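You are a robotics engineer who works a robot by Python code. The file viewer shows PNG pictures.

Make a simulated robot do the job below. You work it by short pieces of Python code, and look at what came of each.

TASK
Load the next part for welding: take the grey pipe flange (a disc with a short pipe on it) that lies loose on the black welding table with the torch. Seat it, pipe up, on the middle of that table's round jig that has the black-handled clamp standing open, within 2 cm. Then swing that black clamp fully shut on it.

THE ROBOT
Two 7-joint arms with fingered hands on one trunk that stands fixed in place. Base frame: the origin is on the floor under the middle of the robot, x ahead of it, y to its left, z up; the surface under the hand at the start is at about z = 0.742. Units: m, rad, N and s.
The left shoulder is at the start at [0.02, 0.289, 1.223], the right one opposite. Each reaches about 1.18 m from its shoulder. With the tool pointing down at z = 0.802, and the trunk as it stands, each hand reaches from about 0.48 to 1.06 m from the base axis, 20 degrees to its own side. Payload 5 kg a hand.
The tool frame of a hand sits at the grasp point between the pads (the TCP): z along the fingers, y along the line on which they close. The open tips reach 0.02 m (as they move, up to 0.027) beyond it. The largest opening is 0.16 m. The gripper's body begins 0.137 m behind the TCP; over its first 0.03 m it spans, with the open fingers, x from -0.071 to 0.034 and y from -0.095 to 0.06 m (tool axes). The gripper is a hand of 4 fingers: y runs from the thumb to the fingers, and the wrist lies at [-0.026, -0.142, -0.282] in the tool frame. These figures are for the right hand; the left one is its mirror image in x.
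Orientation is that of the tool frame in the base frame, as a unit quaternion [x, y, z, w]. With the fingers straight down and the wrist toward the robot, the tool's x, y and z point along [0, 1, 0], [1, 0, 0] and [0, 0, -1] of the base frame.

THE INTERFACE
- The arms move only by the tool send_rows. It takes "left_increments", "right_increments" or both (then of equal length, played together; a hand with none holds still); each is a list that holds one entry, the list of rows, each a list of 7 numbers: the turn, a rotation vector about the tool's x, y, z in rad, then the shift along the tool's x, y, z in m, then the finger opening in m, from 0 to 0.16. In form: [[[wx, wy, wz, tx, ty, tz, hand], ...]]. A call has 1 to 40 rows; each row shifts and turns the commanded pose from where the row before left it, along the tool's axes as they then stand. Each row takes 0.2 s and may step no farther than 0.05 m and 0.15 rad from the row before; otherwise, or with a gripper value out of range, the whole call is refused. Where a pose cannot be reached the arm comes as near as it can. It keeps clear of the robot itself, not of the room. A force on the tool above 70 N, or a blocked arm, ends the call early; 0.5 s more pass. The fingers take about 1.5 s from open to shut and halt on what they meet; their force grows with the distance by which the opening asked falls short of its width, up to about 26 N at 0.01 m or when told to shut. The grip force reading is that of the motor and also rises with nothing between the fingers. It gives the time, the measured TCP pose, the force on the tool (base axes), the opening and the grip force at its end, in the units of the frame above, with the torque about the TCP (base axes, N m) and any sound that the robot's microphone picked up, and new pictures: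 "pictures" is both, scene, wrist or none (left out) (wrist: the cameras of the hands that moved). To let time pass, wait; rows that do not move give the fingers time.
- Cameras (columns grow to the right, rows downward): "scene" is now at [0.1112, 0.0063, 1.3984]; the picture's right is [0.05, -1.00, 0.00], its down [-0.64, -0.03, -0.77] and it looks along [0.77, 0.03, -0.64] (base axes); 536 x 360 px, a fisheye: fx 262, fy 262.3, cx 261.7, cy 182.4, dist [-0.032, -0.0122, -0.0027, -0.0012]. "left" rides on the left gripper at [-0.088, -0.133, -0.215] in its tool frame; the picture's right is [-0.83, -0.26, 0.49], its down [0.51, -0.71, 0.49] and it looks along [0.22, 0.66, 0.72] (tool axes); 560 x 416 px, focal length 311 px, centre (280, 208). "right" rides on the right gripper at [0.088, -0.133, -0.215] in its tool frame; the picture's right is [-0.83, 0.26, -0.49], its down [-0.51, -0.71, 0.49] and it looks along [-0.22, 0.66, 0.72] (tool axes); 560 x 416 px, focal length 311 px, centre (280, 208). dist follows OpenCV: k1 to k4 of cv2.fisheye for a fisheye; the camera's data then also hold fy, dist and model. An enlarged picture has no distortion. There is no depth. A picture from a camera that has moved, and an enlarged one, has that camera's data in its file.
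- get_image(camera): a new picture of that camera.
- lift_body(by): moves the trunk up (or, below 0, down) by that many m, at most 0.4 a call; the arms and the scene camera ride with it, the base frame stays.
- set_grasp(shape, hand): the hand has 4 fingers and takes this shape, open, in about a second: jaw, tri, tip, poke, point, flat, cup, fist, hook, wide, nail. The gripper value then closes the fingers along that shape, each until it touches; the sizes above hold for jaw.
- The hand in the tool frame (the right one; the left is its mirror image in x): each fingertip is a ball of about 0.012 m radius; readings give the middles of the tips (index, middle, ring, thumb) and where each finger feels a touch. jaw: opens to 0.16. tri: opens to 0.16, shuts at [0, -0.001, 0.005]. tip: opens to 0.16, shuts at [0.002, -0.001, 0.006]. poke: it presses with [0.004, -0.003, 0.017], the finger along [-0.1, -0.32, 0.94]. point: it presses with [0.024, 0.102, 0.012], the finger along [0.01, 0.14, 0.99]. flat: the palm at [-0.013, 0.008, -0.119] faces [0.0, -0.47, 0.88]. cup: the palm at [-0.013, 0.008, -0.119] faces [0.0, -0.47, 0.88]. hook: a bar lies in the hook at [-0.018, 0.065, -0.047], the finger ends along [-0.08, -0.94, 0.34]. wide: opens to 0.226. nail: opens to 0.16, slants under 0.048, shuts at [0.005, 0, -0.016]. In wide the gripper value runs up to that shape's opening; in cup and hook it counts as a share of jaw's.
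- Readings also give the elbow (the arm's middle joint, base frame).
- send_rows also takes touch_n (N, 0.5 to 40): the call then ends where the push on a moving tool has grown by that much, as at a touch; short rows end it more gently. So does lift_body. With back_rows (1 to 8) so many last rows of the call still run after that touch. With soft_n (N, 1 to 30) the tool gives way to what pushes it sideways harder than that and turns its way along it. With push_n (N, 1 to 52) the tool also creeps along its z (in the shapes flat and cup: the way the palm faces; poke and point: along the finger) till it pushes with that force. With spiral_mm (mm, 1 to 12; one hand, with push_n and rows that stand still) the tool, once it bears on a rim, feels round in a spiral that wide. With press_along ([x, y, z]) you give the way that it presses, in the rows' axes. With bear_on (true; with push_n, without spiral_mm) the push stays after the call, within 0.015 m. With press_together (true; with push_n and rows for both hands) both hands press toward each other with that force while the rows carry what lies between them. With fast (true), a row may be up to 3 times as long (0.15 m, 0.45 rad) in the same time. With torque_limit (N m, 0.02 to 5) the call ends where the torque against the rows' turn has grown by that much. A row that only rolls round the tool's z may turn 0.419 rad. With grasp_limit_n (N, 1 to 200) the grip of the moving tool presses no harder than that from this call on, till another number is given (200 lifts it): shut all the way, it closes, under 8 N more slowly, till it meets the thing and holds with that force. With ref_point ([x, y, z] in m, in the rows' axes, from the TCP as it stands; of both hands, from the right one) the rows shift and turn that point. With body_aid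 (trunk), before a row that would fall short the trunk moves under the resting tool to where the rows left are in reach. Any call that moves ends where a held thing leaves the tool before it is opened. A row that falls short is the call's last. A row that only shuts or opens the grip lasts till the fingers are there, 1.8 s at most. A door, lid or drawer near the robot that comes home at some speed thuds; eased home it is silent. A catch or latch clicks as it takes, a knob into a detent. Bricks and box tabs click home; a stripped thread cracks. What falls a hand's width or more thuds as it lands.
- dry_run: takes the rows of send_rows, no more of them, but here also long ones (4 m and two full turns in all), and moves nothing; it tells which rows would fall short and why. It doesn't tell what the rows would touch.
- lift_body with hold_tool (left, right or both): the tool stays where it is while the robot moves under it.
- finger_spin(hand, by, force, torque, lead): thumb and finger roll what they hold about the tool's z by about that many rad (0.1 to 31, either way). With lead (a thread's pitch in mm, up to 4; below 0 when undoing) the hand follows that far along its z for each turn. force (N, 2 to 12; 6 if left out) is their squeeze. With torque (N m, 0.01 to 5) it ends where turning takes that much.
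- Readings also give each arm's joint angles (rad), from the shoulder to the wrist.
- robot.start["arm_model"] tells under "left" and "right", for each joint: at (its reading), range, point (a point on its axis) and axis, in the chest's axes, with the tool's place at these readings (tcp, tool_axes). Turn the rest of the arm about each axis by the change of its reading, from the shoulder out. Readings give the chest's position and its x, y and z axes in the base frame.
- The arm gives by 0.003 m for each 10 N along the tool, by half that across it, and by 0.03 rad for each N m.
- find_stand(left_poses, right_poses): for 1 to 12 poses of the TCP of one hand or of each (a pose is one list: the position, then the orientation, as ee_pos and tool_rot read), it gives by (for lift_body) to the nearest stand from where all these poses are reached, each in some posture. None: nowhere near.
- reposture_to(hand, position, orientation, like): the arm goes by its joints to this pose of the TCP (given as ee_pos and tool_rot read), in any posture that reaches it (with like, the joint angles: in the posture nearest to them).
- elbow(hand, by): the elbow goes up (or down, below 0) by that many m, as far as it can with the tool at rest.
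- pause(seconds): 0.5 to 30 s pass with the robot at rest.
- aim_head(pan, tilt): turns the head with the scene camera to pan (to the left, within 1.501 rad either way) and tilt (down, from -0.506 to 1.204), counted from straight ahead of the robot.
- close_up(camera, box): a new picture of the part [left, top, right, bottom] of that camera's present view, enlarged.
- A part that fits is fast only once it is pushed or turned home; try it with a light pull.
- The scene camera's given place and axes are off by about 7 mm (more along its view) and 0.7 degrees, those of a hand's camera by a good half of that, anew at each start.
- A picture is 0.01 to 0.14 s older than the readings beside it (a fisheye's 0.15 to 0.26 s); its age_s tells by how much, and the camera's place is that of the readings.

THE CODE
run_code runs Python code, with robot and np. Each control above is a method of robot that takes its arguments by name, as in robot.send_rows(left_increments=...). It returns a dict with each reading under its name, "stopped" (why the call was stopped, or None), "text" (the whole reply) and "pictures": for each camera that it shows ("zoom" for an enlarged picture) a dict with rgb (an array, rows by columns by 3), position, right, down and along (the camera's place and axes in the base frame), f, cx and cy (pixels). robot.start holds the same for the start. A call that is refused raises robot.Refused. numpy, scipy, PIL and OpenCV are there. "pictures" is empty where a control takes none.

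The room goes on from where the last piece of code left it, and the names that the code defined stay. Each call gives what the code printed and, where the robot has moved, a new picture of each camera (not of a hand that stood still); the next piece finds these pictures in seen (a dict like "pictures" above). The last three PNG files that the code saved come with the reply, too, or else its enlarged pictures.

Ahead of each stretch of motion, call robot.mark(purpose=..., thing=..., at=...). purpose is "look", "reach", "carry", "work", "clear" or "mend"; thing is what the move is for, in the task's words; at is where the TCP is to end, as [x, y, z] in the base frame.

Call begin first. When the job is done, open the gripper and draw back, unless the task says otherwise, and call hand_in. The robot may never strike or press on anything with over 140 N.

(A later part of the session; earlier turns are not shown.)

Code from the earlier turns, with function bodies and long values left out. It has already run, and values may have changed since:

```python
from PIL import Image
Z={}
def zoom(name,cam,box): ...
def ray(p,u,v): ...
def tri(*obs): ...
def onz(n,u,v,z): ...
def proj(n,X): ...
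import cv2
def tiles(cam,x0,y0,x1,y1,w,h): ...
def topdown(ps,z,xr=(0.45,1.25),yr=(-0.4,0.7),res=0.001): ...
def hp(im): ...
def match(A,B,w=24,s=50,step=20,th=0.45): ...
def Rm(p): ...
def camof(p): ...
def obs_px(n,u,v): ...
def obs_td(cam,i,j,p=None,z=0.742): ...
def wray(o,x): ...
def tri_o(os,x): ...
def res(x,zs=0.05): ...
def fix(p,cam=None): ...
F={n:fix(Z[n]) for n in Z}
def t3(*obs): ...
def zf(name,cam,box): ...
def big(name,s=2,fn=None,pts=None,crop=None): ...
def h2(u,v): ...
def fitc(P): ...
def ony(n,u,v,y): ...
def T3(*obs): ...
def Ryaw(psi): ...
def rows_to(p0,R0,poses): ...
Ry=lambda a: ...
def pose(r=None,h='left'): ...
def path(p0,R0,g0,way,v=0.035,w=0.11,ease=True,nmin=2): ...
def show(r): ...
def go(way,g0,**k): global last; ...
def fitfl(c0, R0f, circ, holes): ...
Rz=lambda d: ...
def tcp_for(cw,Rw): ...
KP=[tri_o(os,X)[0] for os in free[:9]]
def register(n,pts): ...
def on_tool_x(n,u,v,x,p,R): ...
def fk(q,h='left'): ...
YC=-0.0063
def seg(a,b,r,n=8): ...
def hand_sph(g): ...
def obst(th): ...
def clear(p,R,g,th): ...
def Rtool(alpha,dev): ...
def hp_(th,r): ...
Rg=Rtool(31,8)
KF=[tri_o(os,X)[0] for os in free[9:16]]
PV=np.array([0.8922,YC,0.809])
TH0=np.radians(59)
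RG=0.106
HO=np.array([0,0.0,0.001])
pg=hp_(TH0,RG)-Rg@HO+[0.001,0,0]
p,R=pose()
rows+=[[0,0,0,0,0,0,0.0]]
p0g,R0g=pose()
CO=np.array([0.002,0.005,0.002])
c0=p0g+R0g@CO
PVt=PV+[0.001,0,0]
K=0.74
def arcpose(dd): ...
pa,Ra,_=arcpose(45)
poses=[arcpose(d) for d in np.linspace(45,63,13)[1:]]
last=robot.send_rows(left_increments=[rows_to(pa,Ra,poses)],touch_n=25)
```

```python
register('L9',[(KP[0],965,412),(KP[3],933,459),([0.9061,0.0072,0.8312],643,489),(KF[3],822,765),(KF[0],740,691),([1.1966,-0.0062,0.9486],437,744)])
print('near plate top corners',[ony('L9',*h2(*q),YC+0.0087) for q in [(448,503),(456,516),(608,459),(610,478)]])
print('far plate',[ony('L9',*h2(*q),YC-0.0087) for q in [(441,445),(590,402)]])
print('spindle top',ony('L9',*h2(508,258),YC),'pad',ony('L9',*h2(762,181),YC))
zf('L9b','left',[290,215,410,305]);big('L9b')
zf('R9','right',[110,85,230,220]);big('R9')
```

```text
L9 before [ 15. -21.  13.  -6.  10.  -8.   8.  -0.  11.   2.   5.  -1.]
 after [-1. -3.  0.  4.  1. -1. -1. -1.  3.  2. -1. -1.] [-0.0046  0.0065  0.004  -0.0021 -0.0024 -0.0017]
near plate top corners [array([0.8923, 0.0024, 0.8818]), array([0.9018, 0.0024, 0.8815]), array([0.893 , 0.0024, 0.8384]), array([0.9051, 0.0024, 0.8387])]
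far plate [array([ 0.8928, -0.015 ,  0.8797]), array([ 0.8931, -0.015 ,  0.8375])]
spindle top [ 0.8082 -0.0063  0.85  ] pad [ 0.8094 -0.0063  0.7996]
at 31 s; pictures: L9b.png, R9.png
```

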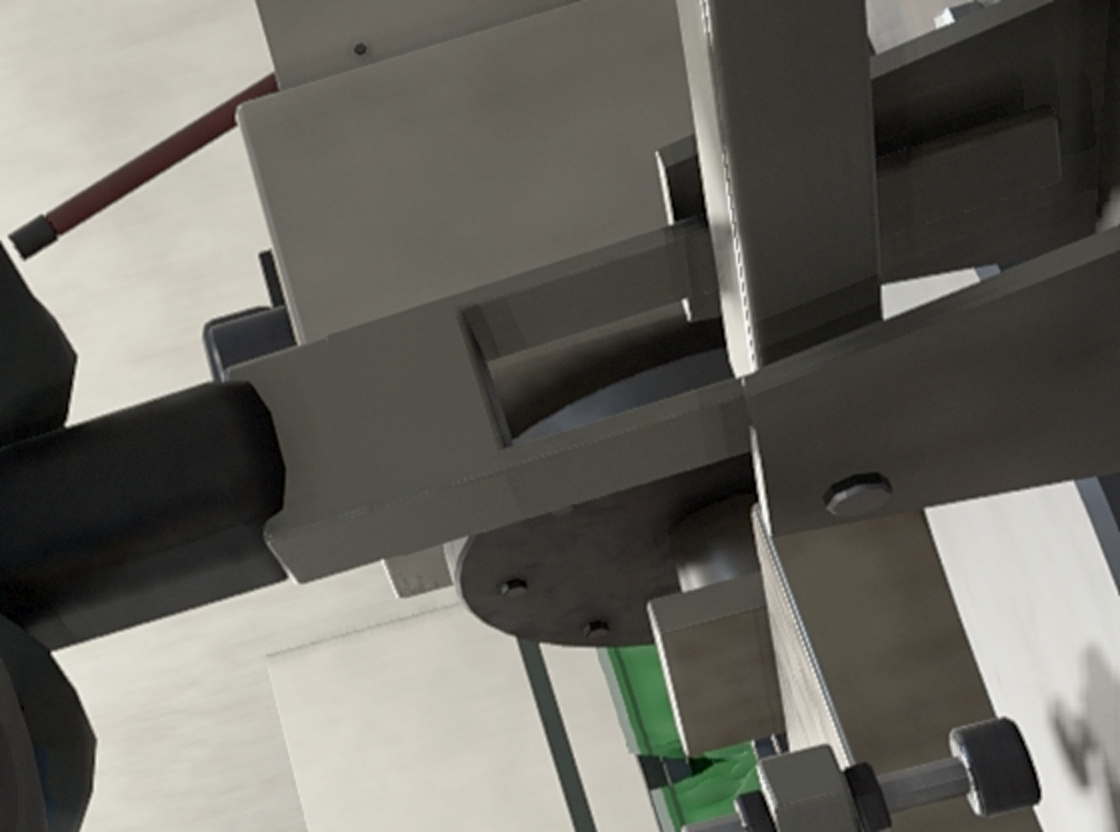

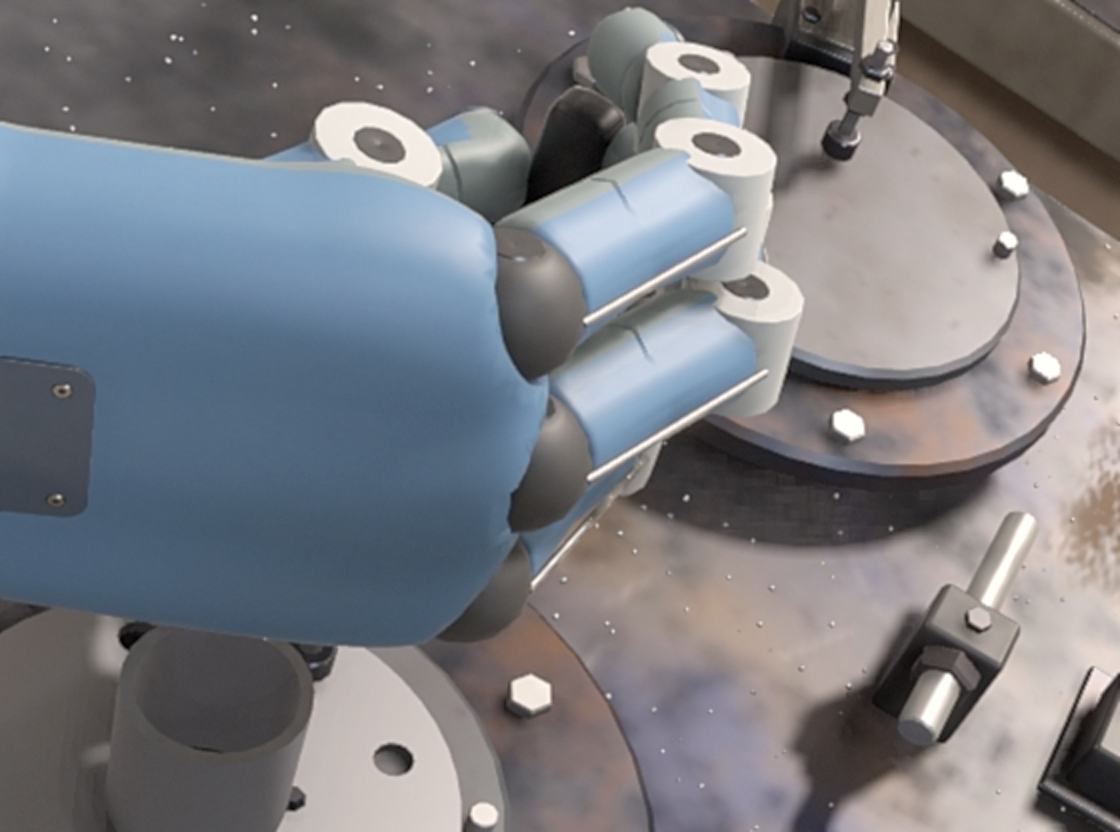

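```python
for k in ('position','right','down','along'): F['L9b'][k]=F['L9'][k]
def ang(P): 
    P=np.array(P);return round(np.degrees(np.arctan(np.polyfit(P[:,2],P[:,0],1)[0])),2)
for nm,qs,y in [('far front edge',[(226,371),(460,294),(700,217),(880,157),(1048,104)],YC-0.0087),('near front',[(268,522),(500,463),(745,397)],YC+0.0087),('near back',[(300,582),(520,520),(752,455)],YC+0.0087),('grip back',[(55,650),(285,581)],YC+0.007)]:
    P=[ony('L9b',*h2(*q),y) for q in qs];print(nm,ang(P),np.round(P,4)[:,[0,2]].tolist())
print('side plate top',[ony('L9b',*h2(*q),0.0054) for q in [(747,392),(771,536)]],'pin',ony('L9b',*h2(860,497),0.0072))
print('side plate top inner',[ony('L9b',*h2(*q),0.0034) for q in [(745,378)]], 'far plate',[ony('L9b',*h2(*q),-0.018) for q in [(657,153)]])
# same for the shut red clamp seen from its side
def onx(n,u,v,x):
    o,d=ray(F[n],*h2(u,v));return np.round(o+d*(x-o[0])/d[0],4)
print('red plate top',[onx('Sr',*q,1.045) for q in [(681,629),(787,632)]],[onx('Lr',*q,1.045) for q in [(563,540),(674,468)]])
for n,qs in [('Sr',[(673,490),(700,627)]),('Sr',[(718,491),(741,628)]),('Lr',[(494,405),(578,522)]),('Lr',[(538,377),(621,495)])]:
    P=np.array([onx(n,*q,1.048) for q in qs]);print(n,P[:,1:].tolist(),np.degrees(np.arctan(np.polyfit(P[:,2],P[:,1],1)[0])))
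print('tip via right cam',ony('R9',*h2(590,105),YC))
```

```text
far front edge 3.62 [[0.893, 0.8819], [0.8914, 0.8593], [0.8902, 0.8368], [0.8889, 0.8204], [0.8882, 0.8055]]
near front -2.82 [[0.8891, 0.8813], [0.8905, 0.8604], [0.8912, 0.8387]]
near back 0.0 [[0.9034, 0.8812], [0.9034, 0.8603], [0.9034, 0.8389]]
grip back 2.5 [[0.9072, 0.9056], [0.9062, 0.8827]]
side plate top [array([0.8837, 0.0054, 0.839 ]), array([0.9152, 0.0054, 0.8389])] pin [0.9075 0.0072 0.8309]
side plate top inner [array([0.8853, 0.0034, 0.8386])] far plate [array([ 0.8821, -0.018 ,  0.8391])]
red plate top [array([1.045 , 0.3664, 0.8159]), array([1.045 , 0.3366, 0.816 ])] [array([1.045 , 0.3662, 0.8151]), array([1.045 , 0.3371, 0.8162])]
Sr [[0.362, 0.8581], [0.362, 0.8149]] 1.000139385836317e-13
Sr [[0.3496, 0.8582], [0.3505, 0.815]] -1.193489423981987
Lr [[0.362, 0.8583], [0.3614, 0.8145]] 0.7848246029919331
Lr [[0.3511, 0.8584], [0.3502, 0.8146]] 1.1771448859821465
tip via right cam [ 0.9048 -0.0063  0.9424]
at 31 s; pictures: none, as the robot has not moved
```

```python
register('R9',[(KF[2],1006,241),(KF[4],848,424),(KF[5],1045,365),(KF[6],1015,182),(KP[4],530,691),(KP[1],484,814)])
print('tip',ony('R9',*h2(590,105),YC))
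zf('R9b','right',[150,85,215,145])
for k in ('position','right','down','along'): F['R9b'][k]=F['R9'][k]
def outline(th,pv=np.array([0.8922,YC,0.809])):
    a_=np.array([np.sin(th),0,np.cos(th)]);n=np.array([np.cos(th),0,-np.sin(th)]);P=[]
    for s in np.linspace(-1,1,9):
        for sg in (-1,1):
            P+=[pv+0.137*a_+sg*0.0065*n+[0,s*0.008,0],pv+0.137*a_+s*0.0065*n+[0,sg*0.008,0]]
    return P
def draw(name,sets,g=0.55):
    im=F[name]['rgb'];im=(255*(im/255.)**g).astype(np.uint8);im=cv2.resize(im,None,fx=2,fy=2,interpolation=cv2.INTER_CUBIC)
    for P,col in sets:
        for q in P:
            u,v=proj(F[name],q)*2+.5;cv2.circle(im,(int(round(u)),int(round(v))),2,col,-1)
    Image.fromarray(im).save(name+'.png')
draw('R9b',[(outline(0),(0,255,0)),(outline(np.radians(4)),(255,0,0))])
draw('Rc',[(outline(np.radians(59)),(0,255,0))])
def edges(th,pv=np.array([0.8922,YC,0.809])):
    a_=np.array([np.sin(th),0,np.cos(th)]);n=np.array([np.cos(th),0,-np.sin(th)])
    return [pv+r*a_+s*0.0056*n+[0,y*0.0087,0] for r in np.linspace(-0.003,0.073,20) for s,y in [(-1,-1),(-1,1),(1,1)]]
draw('L9b',[(edges(0),(0,255,0)),(edges(np.radians(4)),(255,0,0))])
```

```text
R9 before [ 1. -6. -1. -7.  1. -5. -1. -6.  1. -5.  0. -4.]
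 after [ 1.  0. -1. -1.  1.  1. -1. -0.  1.  0. -0.  0.] [ 0.0025 -0.0001 -0.001   0.     -0.0001  0.0007]
tip [ 0.9028 -0.0063  0.9459]
at 31 s; pictures: R9b.png, Rc.png, L9b.png
```

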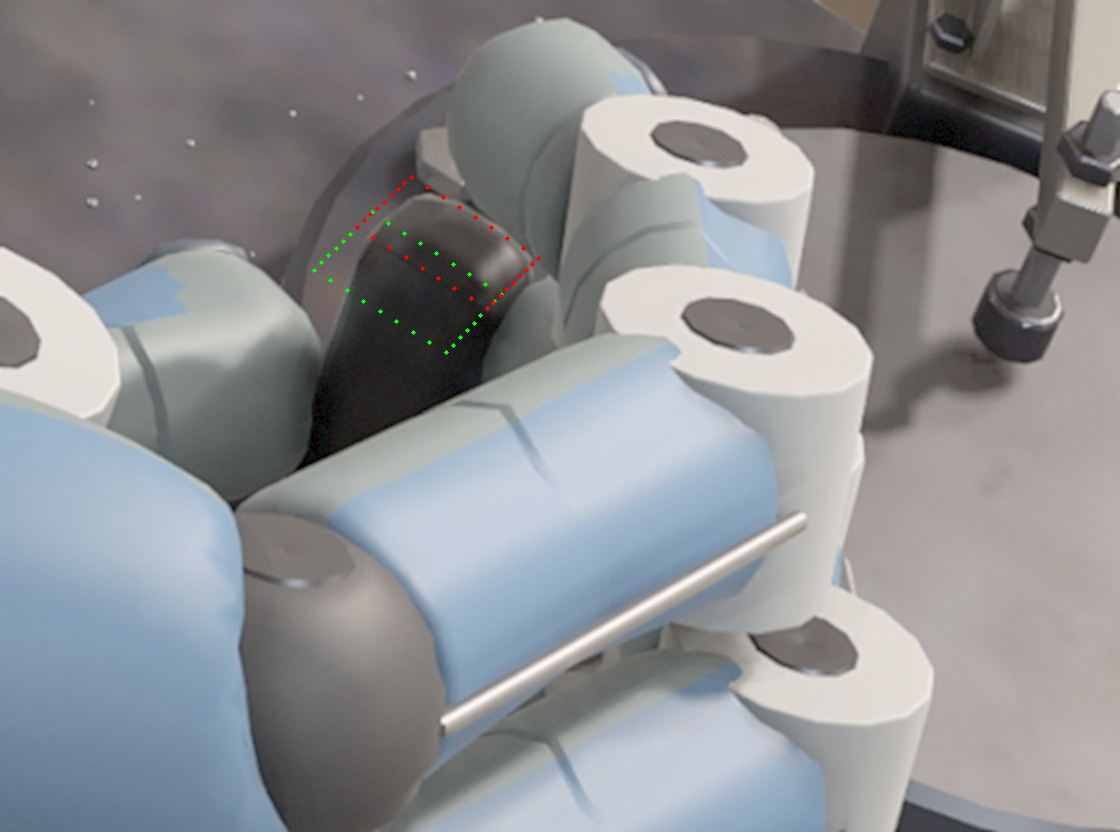

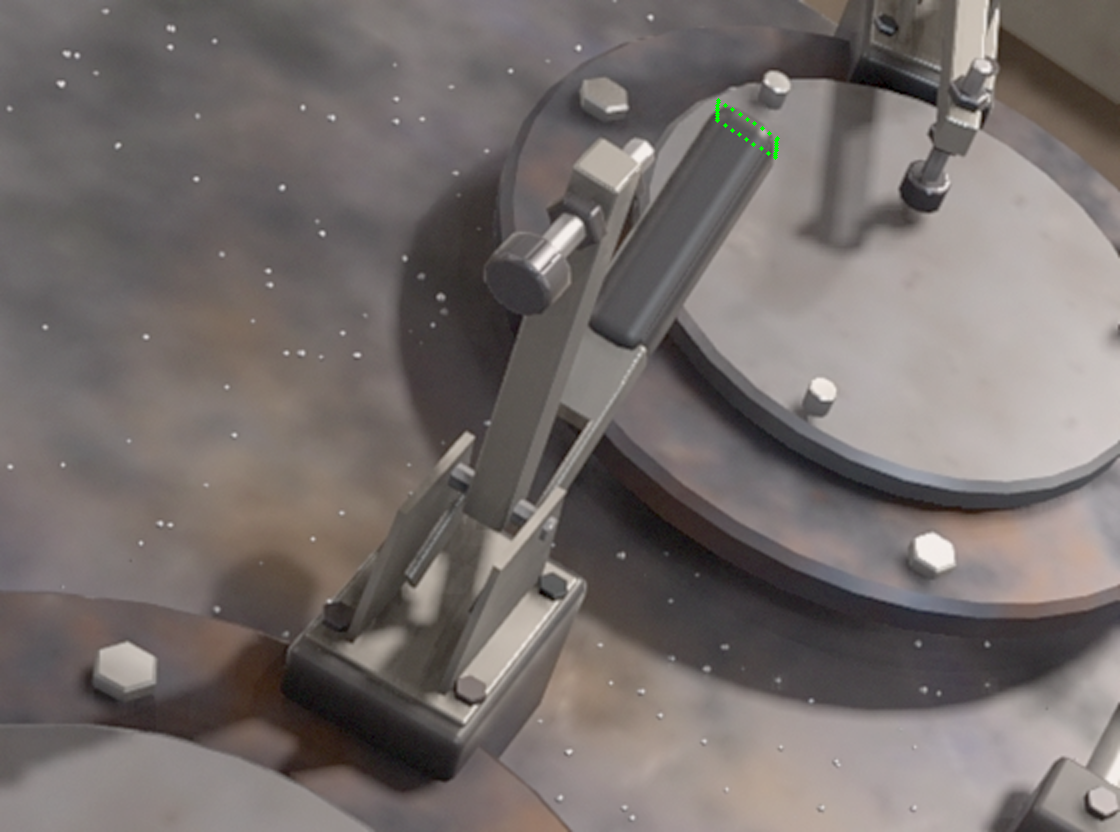

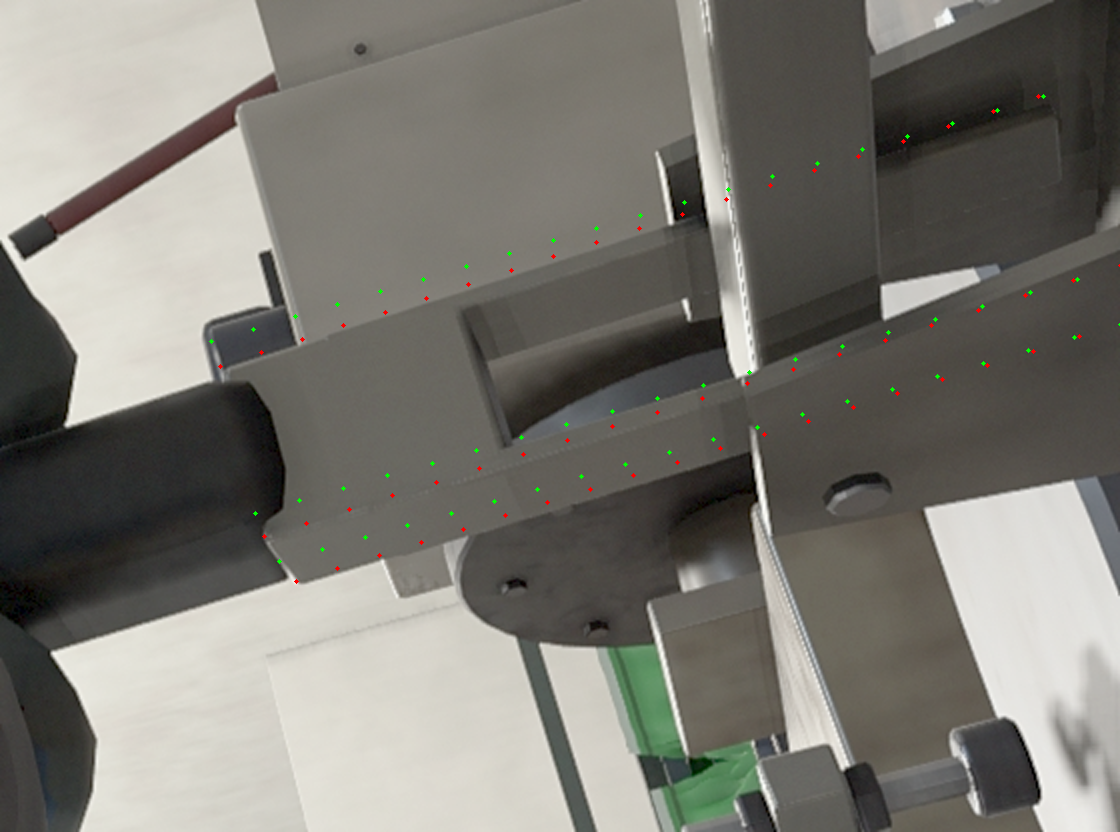

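```python
p,R=pose()
f0=fix(Z['L9']);Q=Rm(F['L9'])@Rm(f0).T
pv=F['L9']['position']+Q@(p-f0['position']);Rv=Q@R;print(p,pv)
th=np.radians(3.8);a_=np.array([np.sin(th),0,np.cos(th)]);n_=np.array([np.cos(th),0,-np.sin(th)])
for t in last['left_fingertips']+[x for x in last['left_touch'] if not isinstance(x,str) and x is not None]:
    w=pv+Rv@np.array(t)-PV;print('r %.4f back %.4f side %.4f'%(w@a_,w@n_,w[1]))
# hub check: thumb IP and ring DIP hubs, directly by two cameras
print('thumb hub',T3(('L9',358,573),('R9',380,145)))
zf('L9c','left',[235,220,325,325]);big('L9c')
zf('S9','scene',[235,125,315,225]);big('S9')
```

```text
[ 0.891  -0.0029  0.9165] [ 0.88980102 -0.00397997  0.91376001]
r 0.0954 back -0.0036 side -0.0229
r 0.1258 back 0.0018 side -0.0236
r 0.1550 back -0.0006 side -0.0111
r 0.1017 back -0.0070 side 0.0153
r 0.0955 back -0.0029 side -0.0137
r 0.1246 back 0.0008 side -0.0146
r 0.1026 back -0.0074 side 0.0046
thumb hub (array([0.8798, 0.0268, 0.9109]), [0.0081, 0.0081])
at 31 s; pictures: L9c.png, S9.png
```

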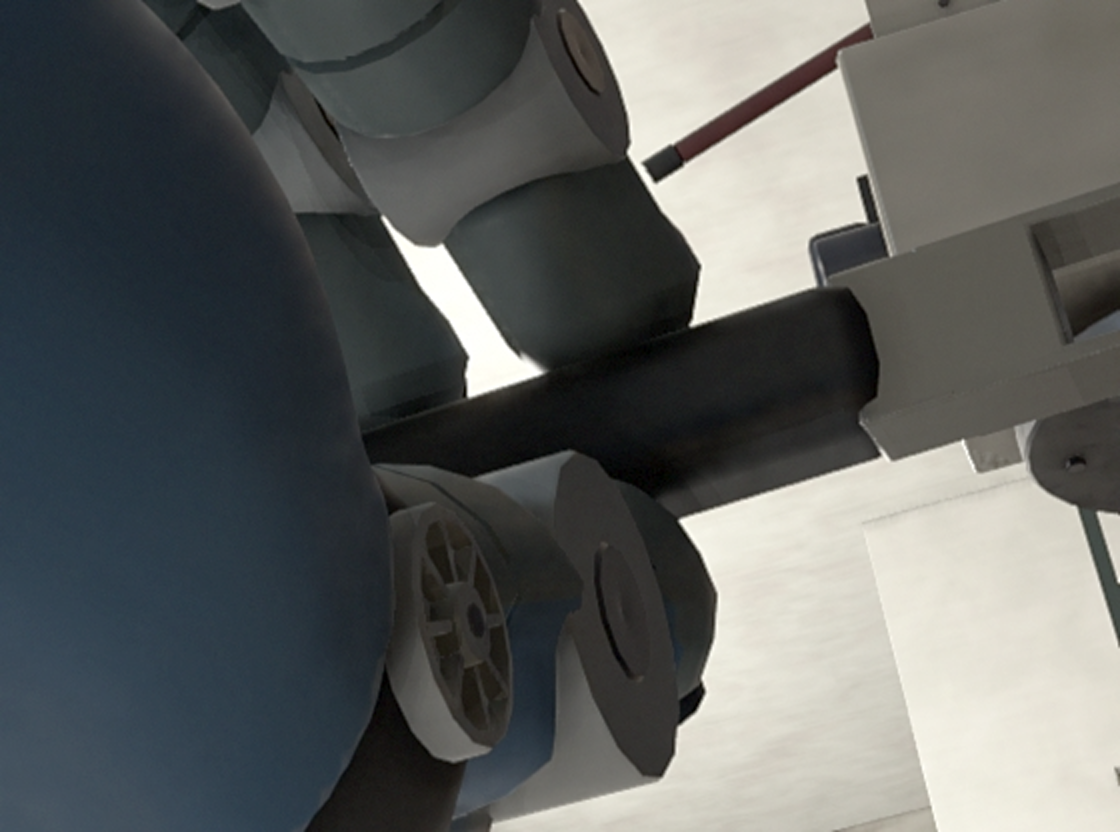

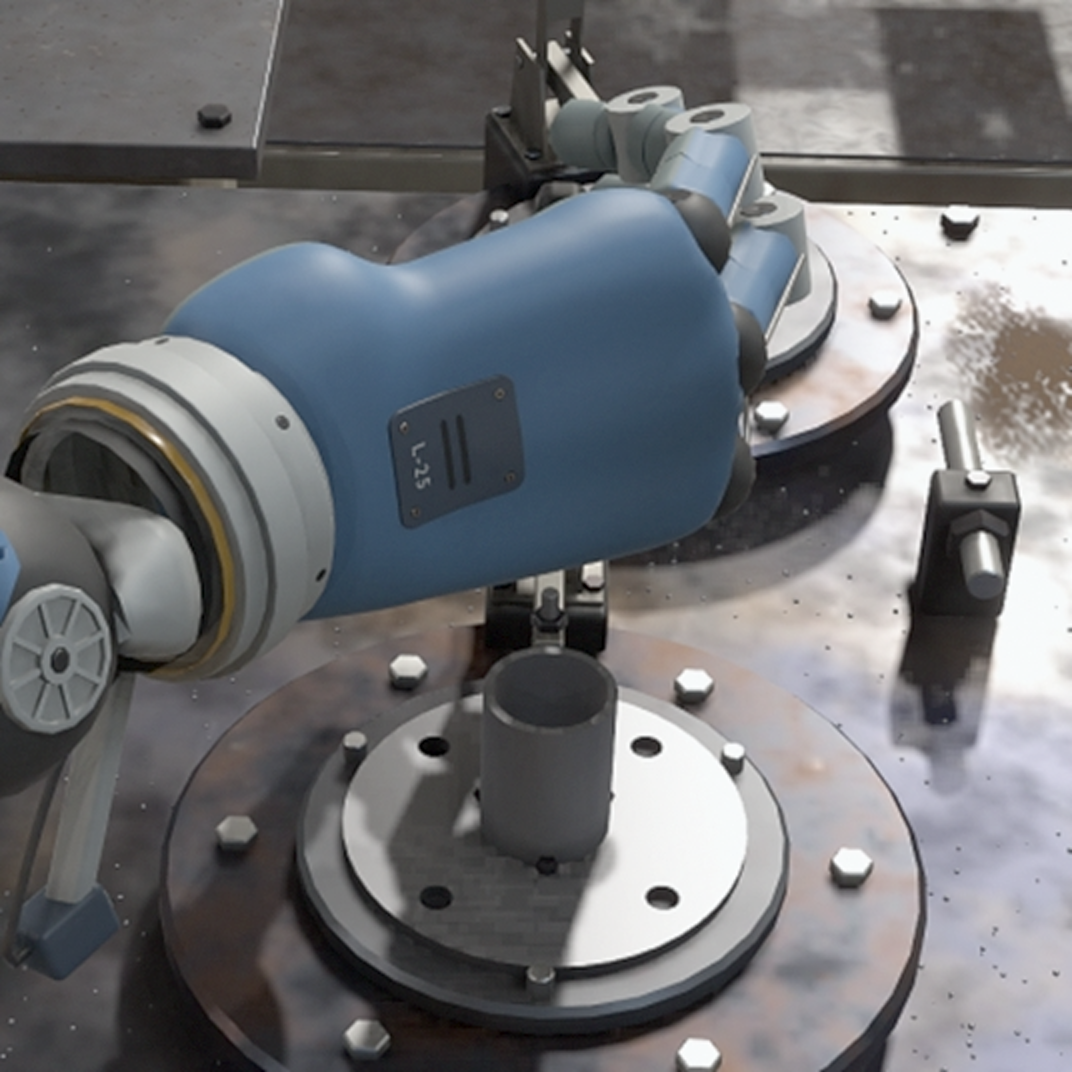

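```python
pc,Rc_,_=arcpose(63)
tgt=pc+[0.028,0,0.0]
print(clear(tgt,Rc_,0.04,0))
robot.mark(purpose='reach',thing='black clamp handle',at=tgt.tolist())
poses=[(pc+[0.006,0,0],Rc_,0.0),(pc+[0.006,0,0],Rc_,0.042),(pc+[0.017,0,0],Rc_,0.042),(tgt,Rc_,0.042)]
last=robot.send_rows(left_increments=[rows_to(pc,Rc_,poses)]);show(last)
zf('R10','right',[110,85,230,220])
register('R10',[(KF[2],1006,241),(KF[4],848,424),(KF[5],1045,365),(KF[6],1015,182),(KP[4],530,691),(KP[1],484,814)])
draw('R10',[(outline(0),(0,255,0)),(outline(np.radians(4)),(255,0,0)),(outline(np.radians(8)),(255,255,0))])
zf('L10','left',[230,110,480,380]);big('L10')
```

```text
(np.float64(0.0462), np.float64(0.825), np.float64(0.678))
stopped None
clock: 32.9
left_ee_pos: [0.9114, -0.0042, 0.917]
left_tool_rot: [0.774, 0.055, 0.629, 0.038]
left_ft_force: [0.0, -0.6, 0.5]
left_wrist_torque: [-0.01, 0.02, 0.02]
left_opening: 0.0413
left_finger_force: 0.1
left_shape: jaw
left_fingertips: [[-0.0095, 0.0327, 0.0068], [0.0193, 0.0341, 0.0062], [0.0494, 0.034, 0.001], [-0.0005, -0.0341, 0.0057]]
left_joint angles: [1.822, 0.15, 0.539, 1.525, -0.623, 0.895, -1.614]
left_elbow: [0.4565, 0.3398, 1.3073]
right_ee_pos: [0.6382, -0.2079, 1.0886]
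right_tool_rot: [0.707, 0.707, -0.001, 0.0]
right_ft_force: [0.8, 0.4, -0.1]
right_wrist_torque: [-0.02, -0.02, -0.01]
right_opening: 0.1595
right_finger_force: 0.0
right_shape: jaw
right_fingertips: [[0.011, 0.0909, 0.0057], [-0.019, 0.092, 0.0066], [-0.048, 0.093, 0.0007], [0.0004, -0.0925, 0.0032]]
right_joint angles: [2.873, -0.112, 0.061, 2.093, 0.143, -0.124, -0.017]
right_elbow: [0.1748, -0.2359, 1.6502]
left joints allow a turn about the tool's z of: [1.222, -6.283]
trunk travel left (down, up): [-0.225, 0.465]
chest position: [0.009, -0.0, 1.2253]
chest axes: [[1.0, 0.0, -0.008], [0.0, 1.0, 0.0003], [0.008, -0.0003, 1.0]]
head pan, tilt: [0.045, 0.691]
R10 before [ 0. -6. -1. -7.  1. -4. -2. -6.  1. -5.  0. -4.]
 after [ 1.  0. -1. -1.  1.  1. -1. -0.  1.  0. -0.  0.] [ 0.0024 -0.0003 -0.0012  0.0001 -0.0001  0.0006]
at 33 s; pictures: scene, left, R10.png, L10.png
```

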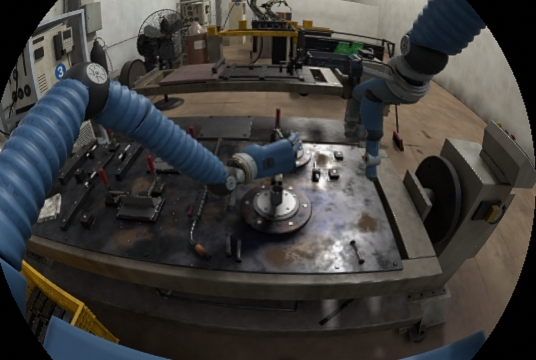

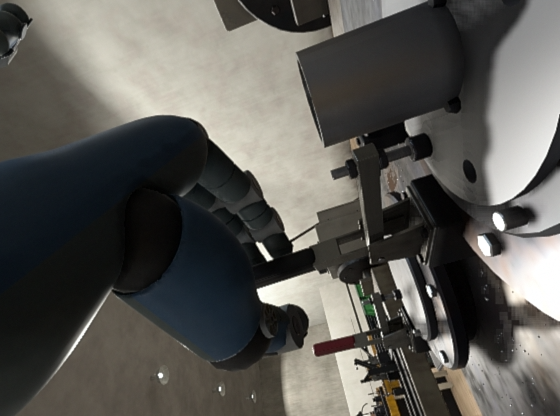

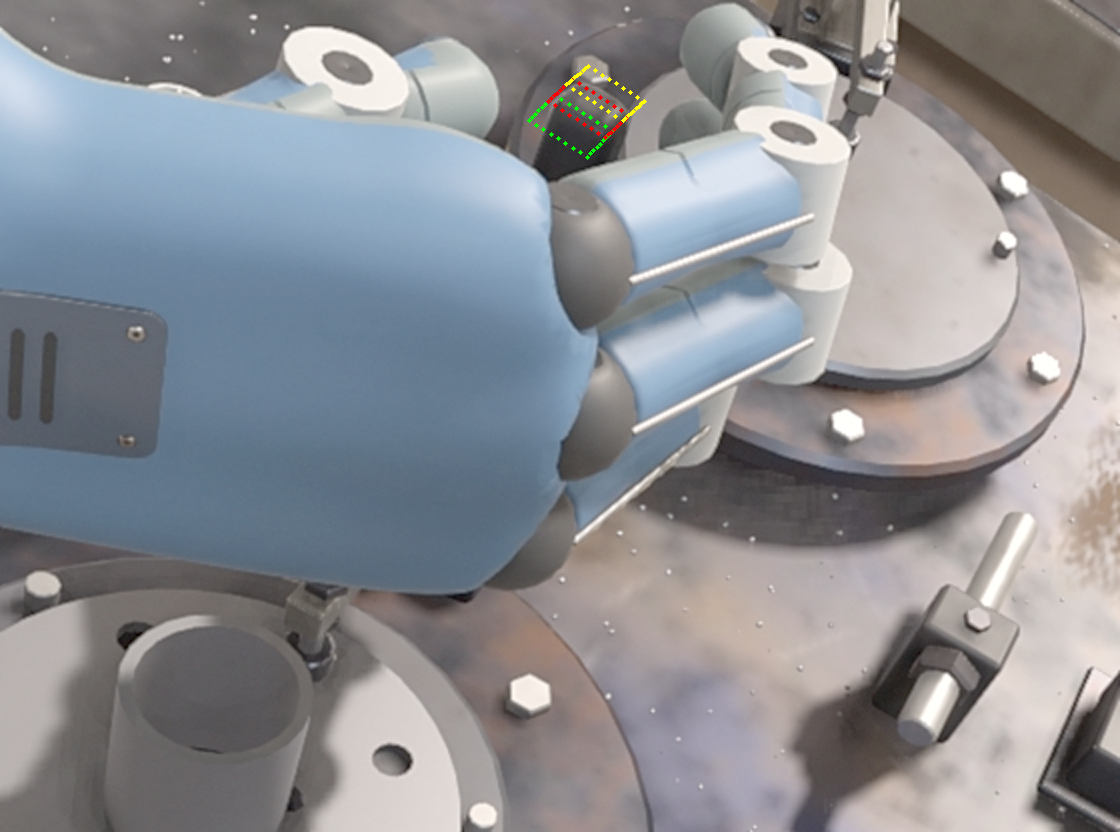

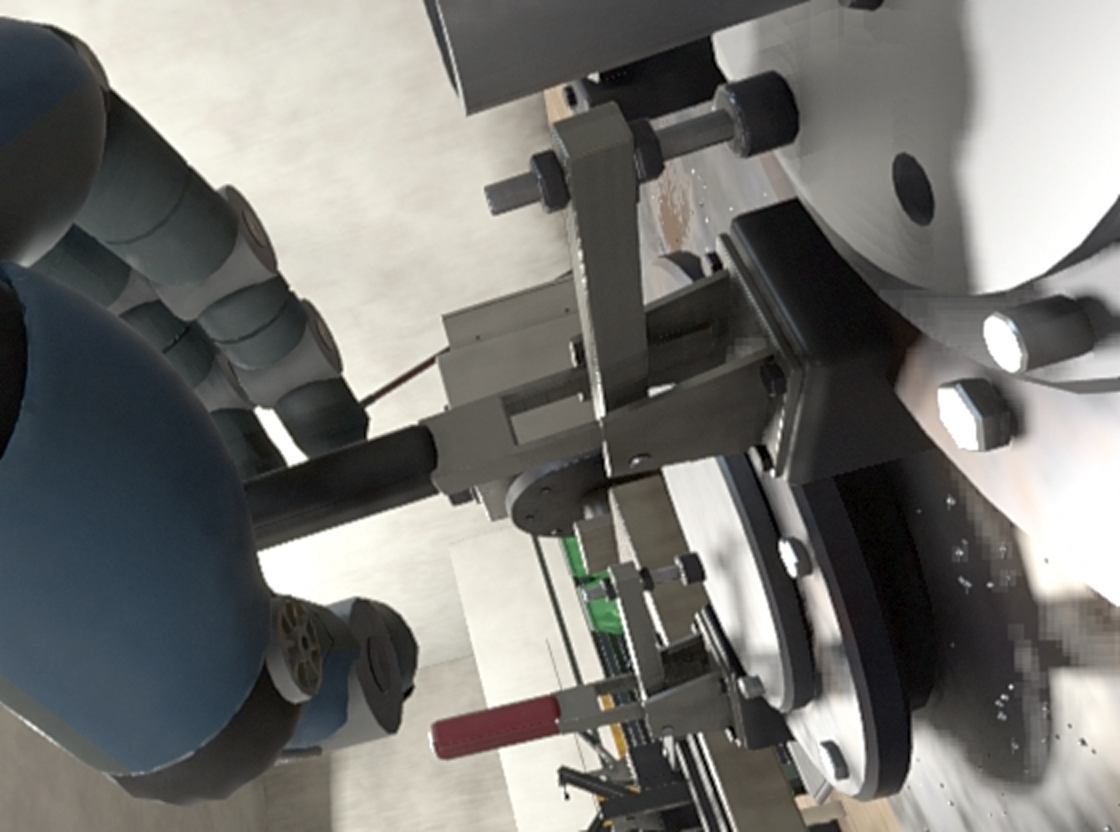

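```python
robot.mark(purpose='work',thing='black clamp',at=(tgt-[0.022,0,0]).tolist())
last=robot.send_rows(left_increments=[[[0,0,0,0,0,0,0.0]]])
print(last['left_ft_force'],last['left_opening'],last['left_fingertips'],last.get('left_touch'),last['left_ee_pos'],[l for l in last['text'].split('\n') if 'sound' in l or 'click' in l])
poses=[(tgt-[d,0,0],Rc_,0.0) for d in np.linspace(0,0.024,9)[1:]]
last=robot.send_rows(left_increments=[rows_to(tgt,Rc_,poses)],touch_n=33);show(last)
zf('R11','right',[110,85,230,220])
register('R11',[(KF[2],1006,241),(KF[4],848,424),(KF[5],1045,365),(KF[6],1015,182),(KP[4],530,691),(KP[1],484,814)])
draw('R11',[(outline(0),(0,255,0)),(outline(np.radians(4)),(255,0,0))])
zf('L11','left',[230,110,480,380]);big('L11')
```

```text
[6.2, 0.8, -0.4] 0.0111 [[-0.0095, 0.0219, 0.0062], [0.0196, 0.0213, 0.0046], [0.048, 0.0182, -0.0006], [0.0001, -0.0101, 0.0031]] [[-0.0098, 0.0156, -0.0017], [0.0191, 0.0199, -0.0066], None, [-0.0024, -0.001, -0.0029]] [0.914, -0.0015, 0.9171] []
stopped None
clock: 37.3
left_ee_pos: [0.9039, 0.0007, 0.917]
left_tool_rot: [0.771, 0.062, 0.633, 0.031]
left_ft_force: [35.1, -3.8, 0.2]
left_wrist_torque: [0.05, -0.12, 0.48]
left_opening: 0.0099
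left_finger_force: 26.0
left_shape: jaw
left_fingertips: [[-0.0098, 0.0234, 0.0075], [0.0192, 0.0188, 0.0048], [0.0497, 0.0176, -0.0003], [0.0006, -0.0077, 0.0025]]
left_touch: [[-0.0104, 0.0173, -0.0019], [0.0189, 0.022, -0.0083], -, [-0.0019, 0.0011, -0.003]]
left_joint angles: [1.84, 0.159, 0.541, 1.576, -0.579, 0.934, -1.663]
left_elbow: [0.4589, 0.3447, 1.3119]
right_ee_pos: [0.6391, -0.2079, 1.0873]
right_tool_rot: [0.707, 0.707, -0.001, -0.001]
right_ft_force: [0.1, 0.3, -0.1]
right_wrist_torque: [-0.01, 0.01, 0.02]
right_opening: 0.1595
right_finger_force: 0.0
right_shape: jaw
right_fingertips: [[0.011, 0.0909, 0.0057], [-0.019, 0.092, 0.0066], [-0.048, 0.093, 0.0007], [0.0004, -0.0925, 0.0032]]
right_joint angles: [2.887, -0.112, 0.063, 2.1, 0.143, -0.131, -0.017]
right_elbow: [0.163, -0.2356, 1.6432]
left joints allow a turn about the tool's z of: [1.222, -6.283]
trunk travel left (down, up): [-0.225, 0.465]
chest position: [0.0146, -0.0007, 1.2214]
chest axes: [[0.9999, 0.0, -0.0116], [0.0, 1.0, 0.0006], [0.0116, -0.0006, 0.9999]]
head pan, tilt: [0.045, 0.691]
R11 before [  4.  -9.   2. -10.   5.  -7.   3.  -9.   3.  -9.   2.  -8.]
 after [ 1. -0. -1. -2.  1.  1. -1. -0.  0.  0. -1.  1.] [ 0.0032  0.0013  0.0012 -0.0005  0.0002  0.0014]
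at 37 s; pictures: scene, left, R11.png, L11.png
```

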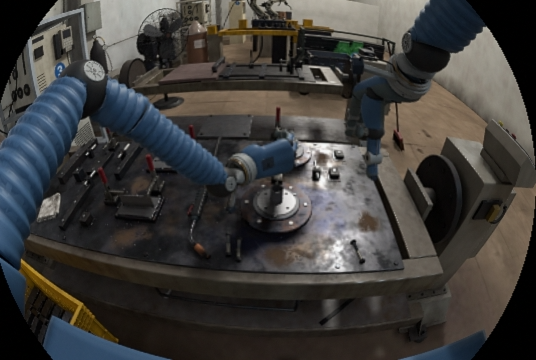

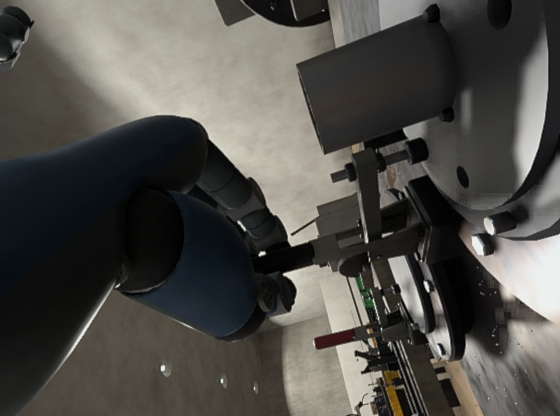

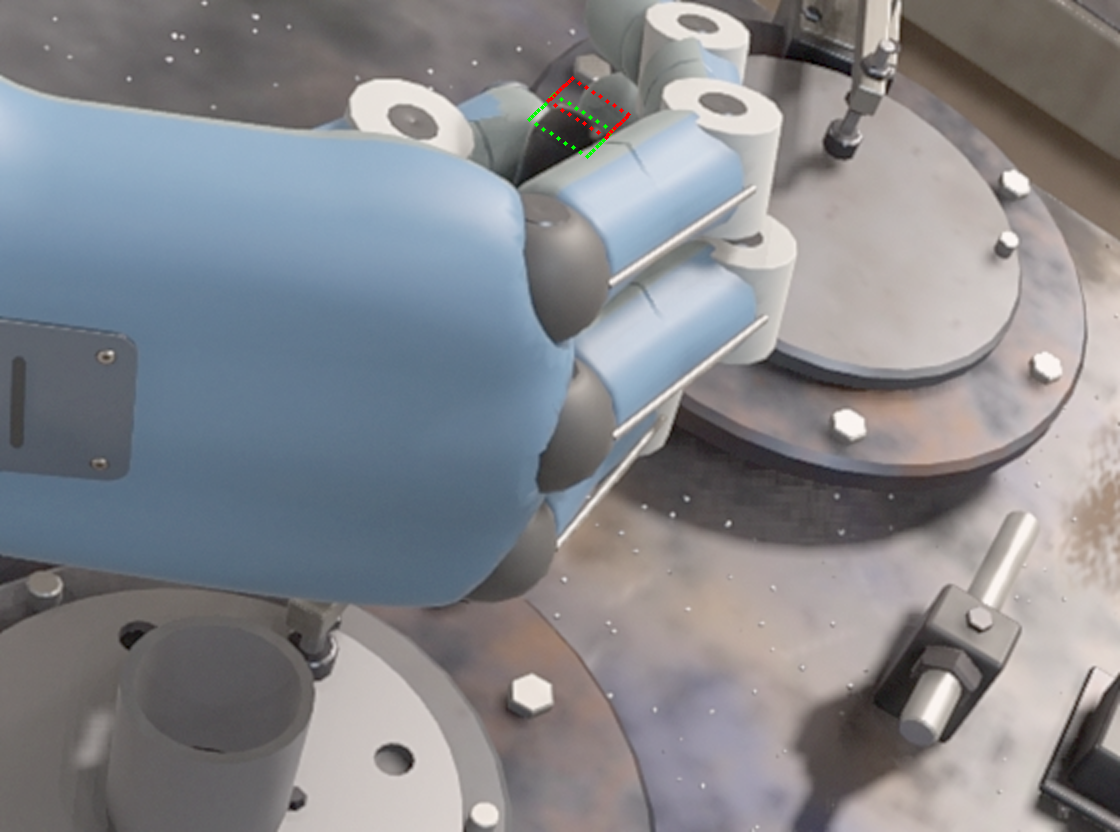

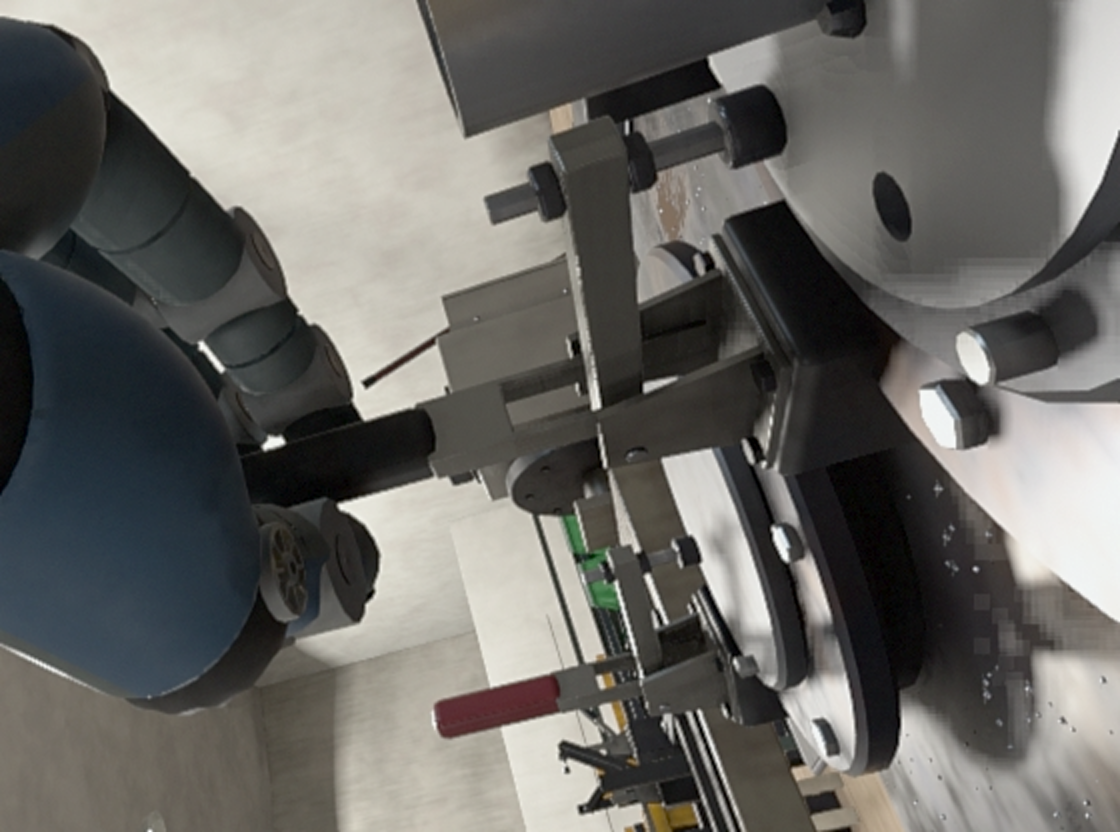

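```python
zf('R11b','right',[150,85,215,145])
for k in ('position','right','down','along'): F['R11b'][k]=F['R11'][k]
draw('R11b',[(outline(0),(0,255,0)),(outline(np.radians(4)),(255,0,0))])
register('L11',[(KP[0],972,357),(KP[3],938,416),([0.9061,0.0072,0.8312],636,455),(KF[3],822,738),(KF[0],738,664),([1.1966,-0.0062,0.9486],433,720)])
zf('L11b','left',[290,205,410,295])
for k in ('position','right','down','along'): F['L11b'][k]=F['L11'][k]
draw('L11b',[(edges(0),(0,255,0)),(edges(np.radians(4)),(255,0,0))])
```

```text
L11 before [ 21. -13.  15.   0.  11.  -3.   7.   3.  11.   6.   4.   1.]
 after [ 0. -3. -1.  4.  1. -1. -2. -1.  3.  2. -1. -1.] [-0.0044  0.0044  0.0056 -0.0017 -0.0011 -0.002 ]
at 37 s; pictures: R11b.png, L11b.png
```

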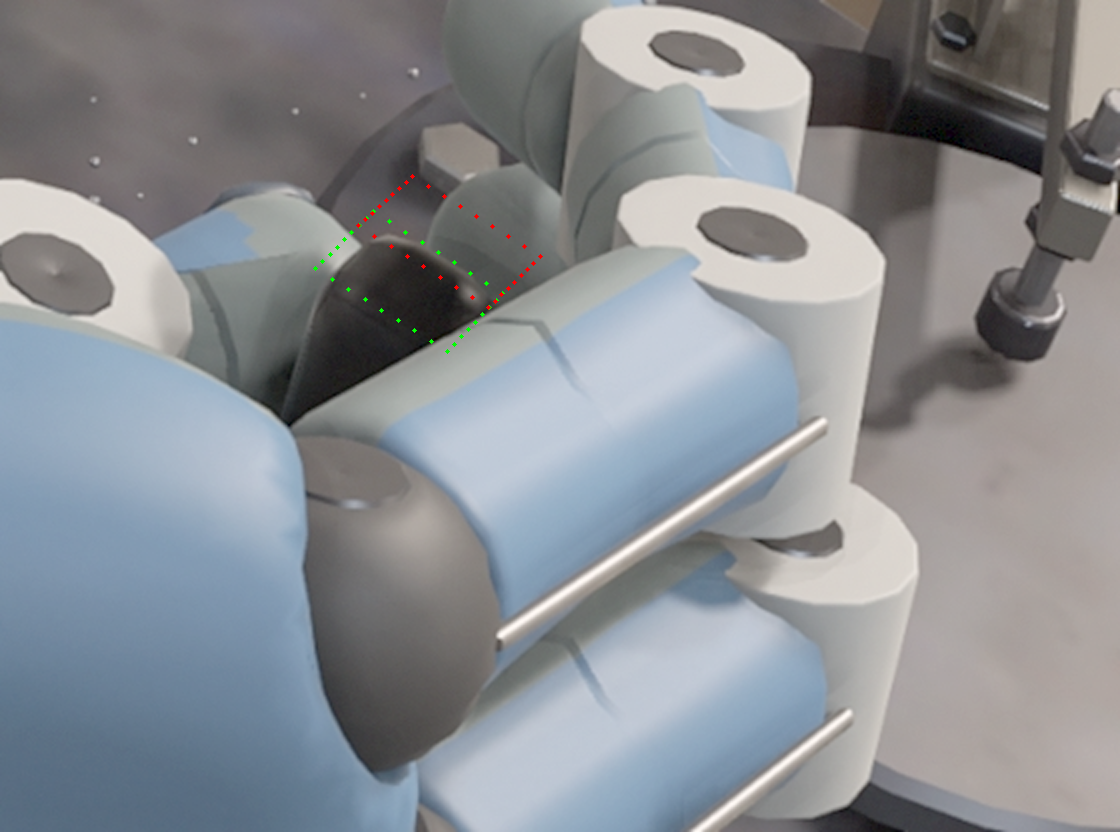

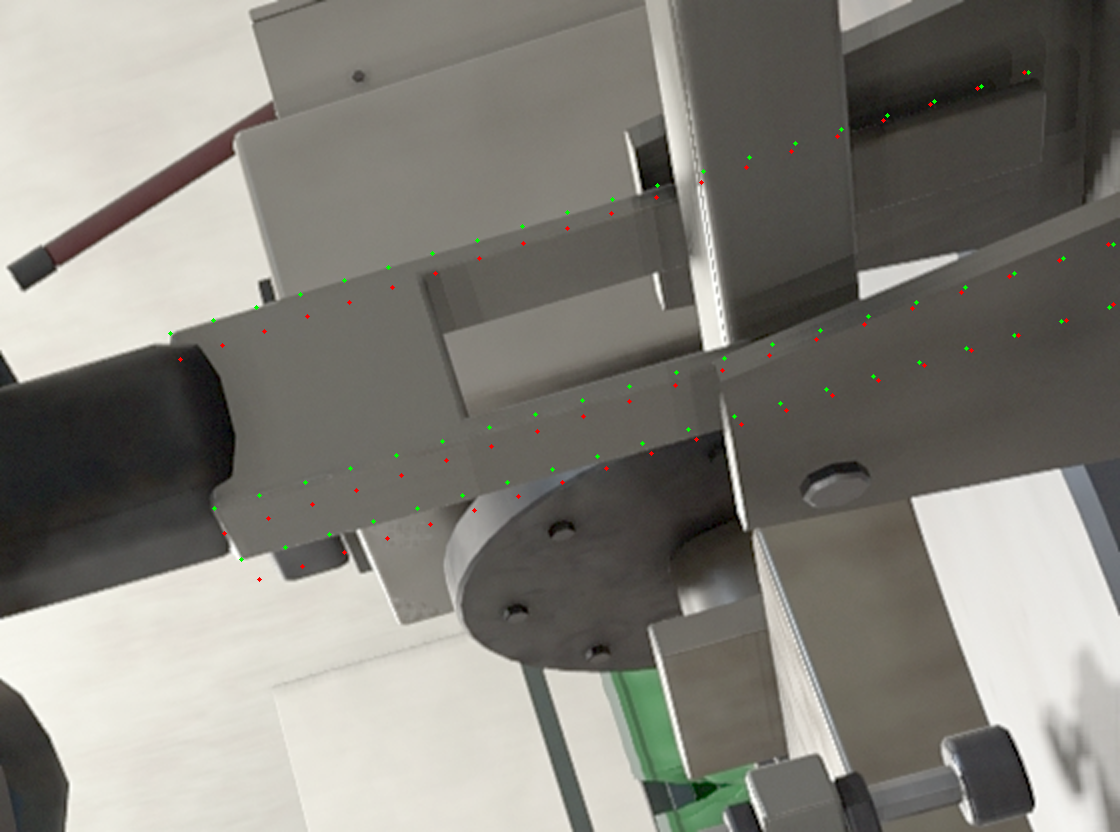

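```python
pc2=tgt-[0.024,0,0]
pend=np.array([0.76,0.13,1.04]);Rend=Rtool(45,25)
robot.mark(purpose='clear',thing='black clamp',at=pend.tolist())
p1=pc2+[0.013,0,0]
rows=rows_to(pc2,Rc_,[(pc2+[0.007,0,0],Rc_,0.0),(p1,Rc_,0.0),(p1,Rc_,0.075)])
r2,poses=path(p1,Rc_,0.075,[(p1+[-0.05,0.0,0.04],Rc_,0.09),(pend,Rend,0.12)],v=0.033)
for q in poses: print(np.round(q[0],3),clear(*q,0))
print(robot.dry_run(left_increments=[rows+r2])['text'])
last=robot.send_rows(left_increments=[rows+r2]);show(last)
zf('R12','right',[20,80,230,290]);big('R12')
zf('S12','scene',[235,125,320,240]);big('S12')
zf('R12b','right',[110,85,230,220])
register('R12b',[(KF[2],1006,241),(KF[4],848,424),(KF[5],1045,365),(KF[6],1015,182),(KP[4],530,691),(KP[1],484,814)])
draw('R12b',[(outline(0),(0,255,0)),(outline(np.radians(4)),(255,0,0))])
```

```text
[ 0.893 -0.004  0.923] (np.float64(0.0539), np.float64(0.832), np.float64(0.658))
[ 0.875 -0.004  0.937] (np.float64(0.0705), np.float64(0.845), np.float64(0.638))
[ 0.854 -0.004  0.953] (np.float64(0.0874), np.float64(0.862), np.float64(0.613))
[ 0.837 -0.002  0.968] (np.float64(0.101), np.float64(0.879), np.float64(0.592))
[0.821 0.006 0.982] (np.float64(0.1199), np.float64(0.9), np.float64(0.57))
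[0.806 0.021 0.996] (np.float64(0.13), np.float64(0.925), np.float64(0.548))
[0.792 0.041 1.008] (np.float64(0.1394), np.float64(0.954), np.float64(0.529))
[0.779 0.066 1.02 ] (np.float64(0.1503), np.float64(0.987), np.float64(0.515))
[0.769 0.094 1.03 ] (np.float64(0.1646), np.float64(0.996), np.float64(0.509))
[0.762 0.118 1.037] (np.float64(0.1777), np.float64(1.0), np.float64(0.511))
[0.76 0.13 1.04] (np.float64(0.1845), np.float64(1.003), np.float64(0.514))
every row is in reach
left fingertips at the last pose, as now bent (base frame): [[0.764, 0.105, 1.035], [0.781, 0.121, 1.055], [0.795, 0.135, 1.076], [0.759, 0.138, 1.036]]
stopped None
clock: 41.9
left_ee_pos: [0.7581, 0.1322, 1.04]
left_tool_rot: [0.901, 0.201, 0.375, 0.083]
left_ft_force: [-0.1, 0.0, 0.2]
left_wrist_torque: [0.0, 0.02, 0.0]
left_opening: 0.1206
left_finger_force: 0.1
left_shape: jaw
left_fingertips: [[-0.0114, 0.0698, 0.0069], [0.0187, 0.072, 0.006], [0.0482, 0.0725, 0.0004], [0.0004, -0.0735, 0.0051]]
left_joint angles: [2.354, 0.579, 0.525, 2.056, -0.295, 0.424, -1.429]
left_elbow: [0.3136, 0.5216, 1.4725]
right_ee_pos: [0.6389, -0.2073, 1.0877]
right_tool_rot: [0.707, 0.707, -0.001, 0.0]
right_ft_force: [0.3, 1.5, -0.1]
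right_wrist_torque: [0.0, -0.03, 0.01]
right_opening: 0.1595
right_finger_force: 0.0
right_shape: jaw
right_fingertips: [[0.011, 0.0909, 0.0057], [-0.019, 0.092, 0.0066], [-0.048, 0.093, 0.0007], [0.0004, -0.0925, 0.0032]]
right_joint angles: [2.875, -0.112, 0.059, 2.086, 0.143, -0.136, -0.017]
right_elbow: [0.1697, -0.2375, 1.6426]
left joints allow a turn about the tool's z of: [5.061, -6.283]
trunk travel left (down, up): [-0.225, 0.465]
chest position: [0.0085, 0.0013, 1.2214]
chest axes: [[1.0, 0.0001, -0.0068], [-0.0001, 1.0, -0.0008], [0.0068, 0.0008, 1.0]]
head pan, tilt: [0.045, 0.691]
R12b before [ 3. -1.  2. -3.  3. -0.  1. -1.  4. -2.  4. -2.]
 after [ 1.  0. -1. -1.  1.  1. -1. -0.  1. -0. -0.  0.] [ 0.0003  0.0002 -0.0003  0.0008 -0.0005  0.0002]
at 42 s; pictures: scene, left, R12.png, S12.png, R12b.png
```

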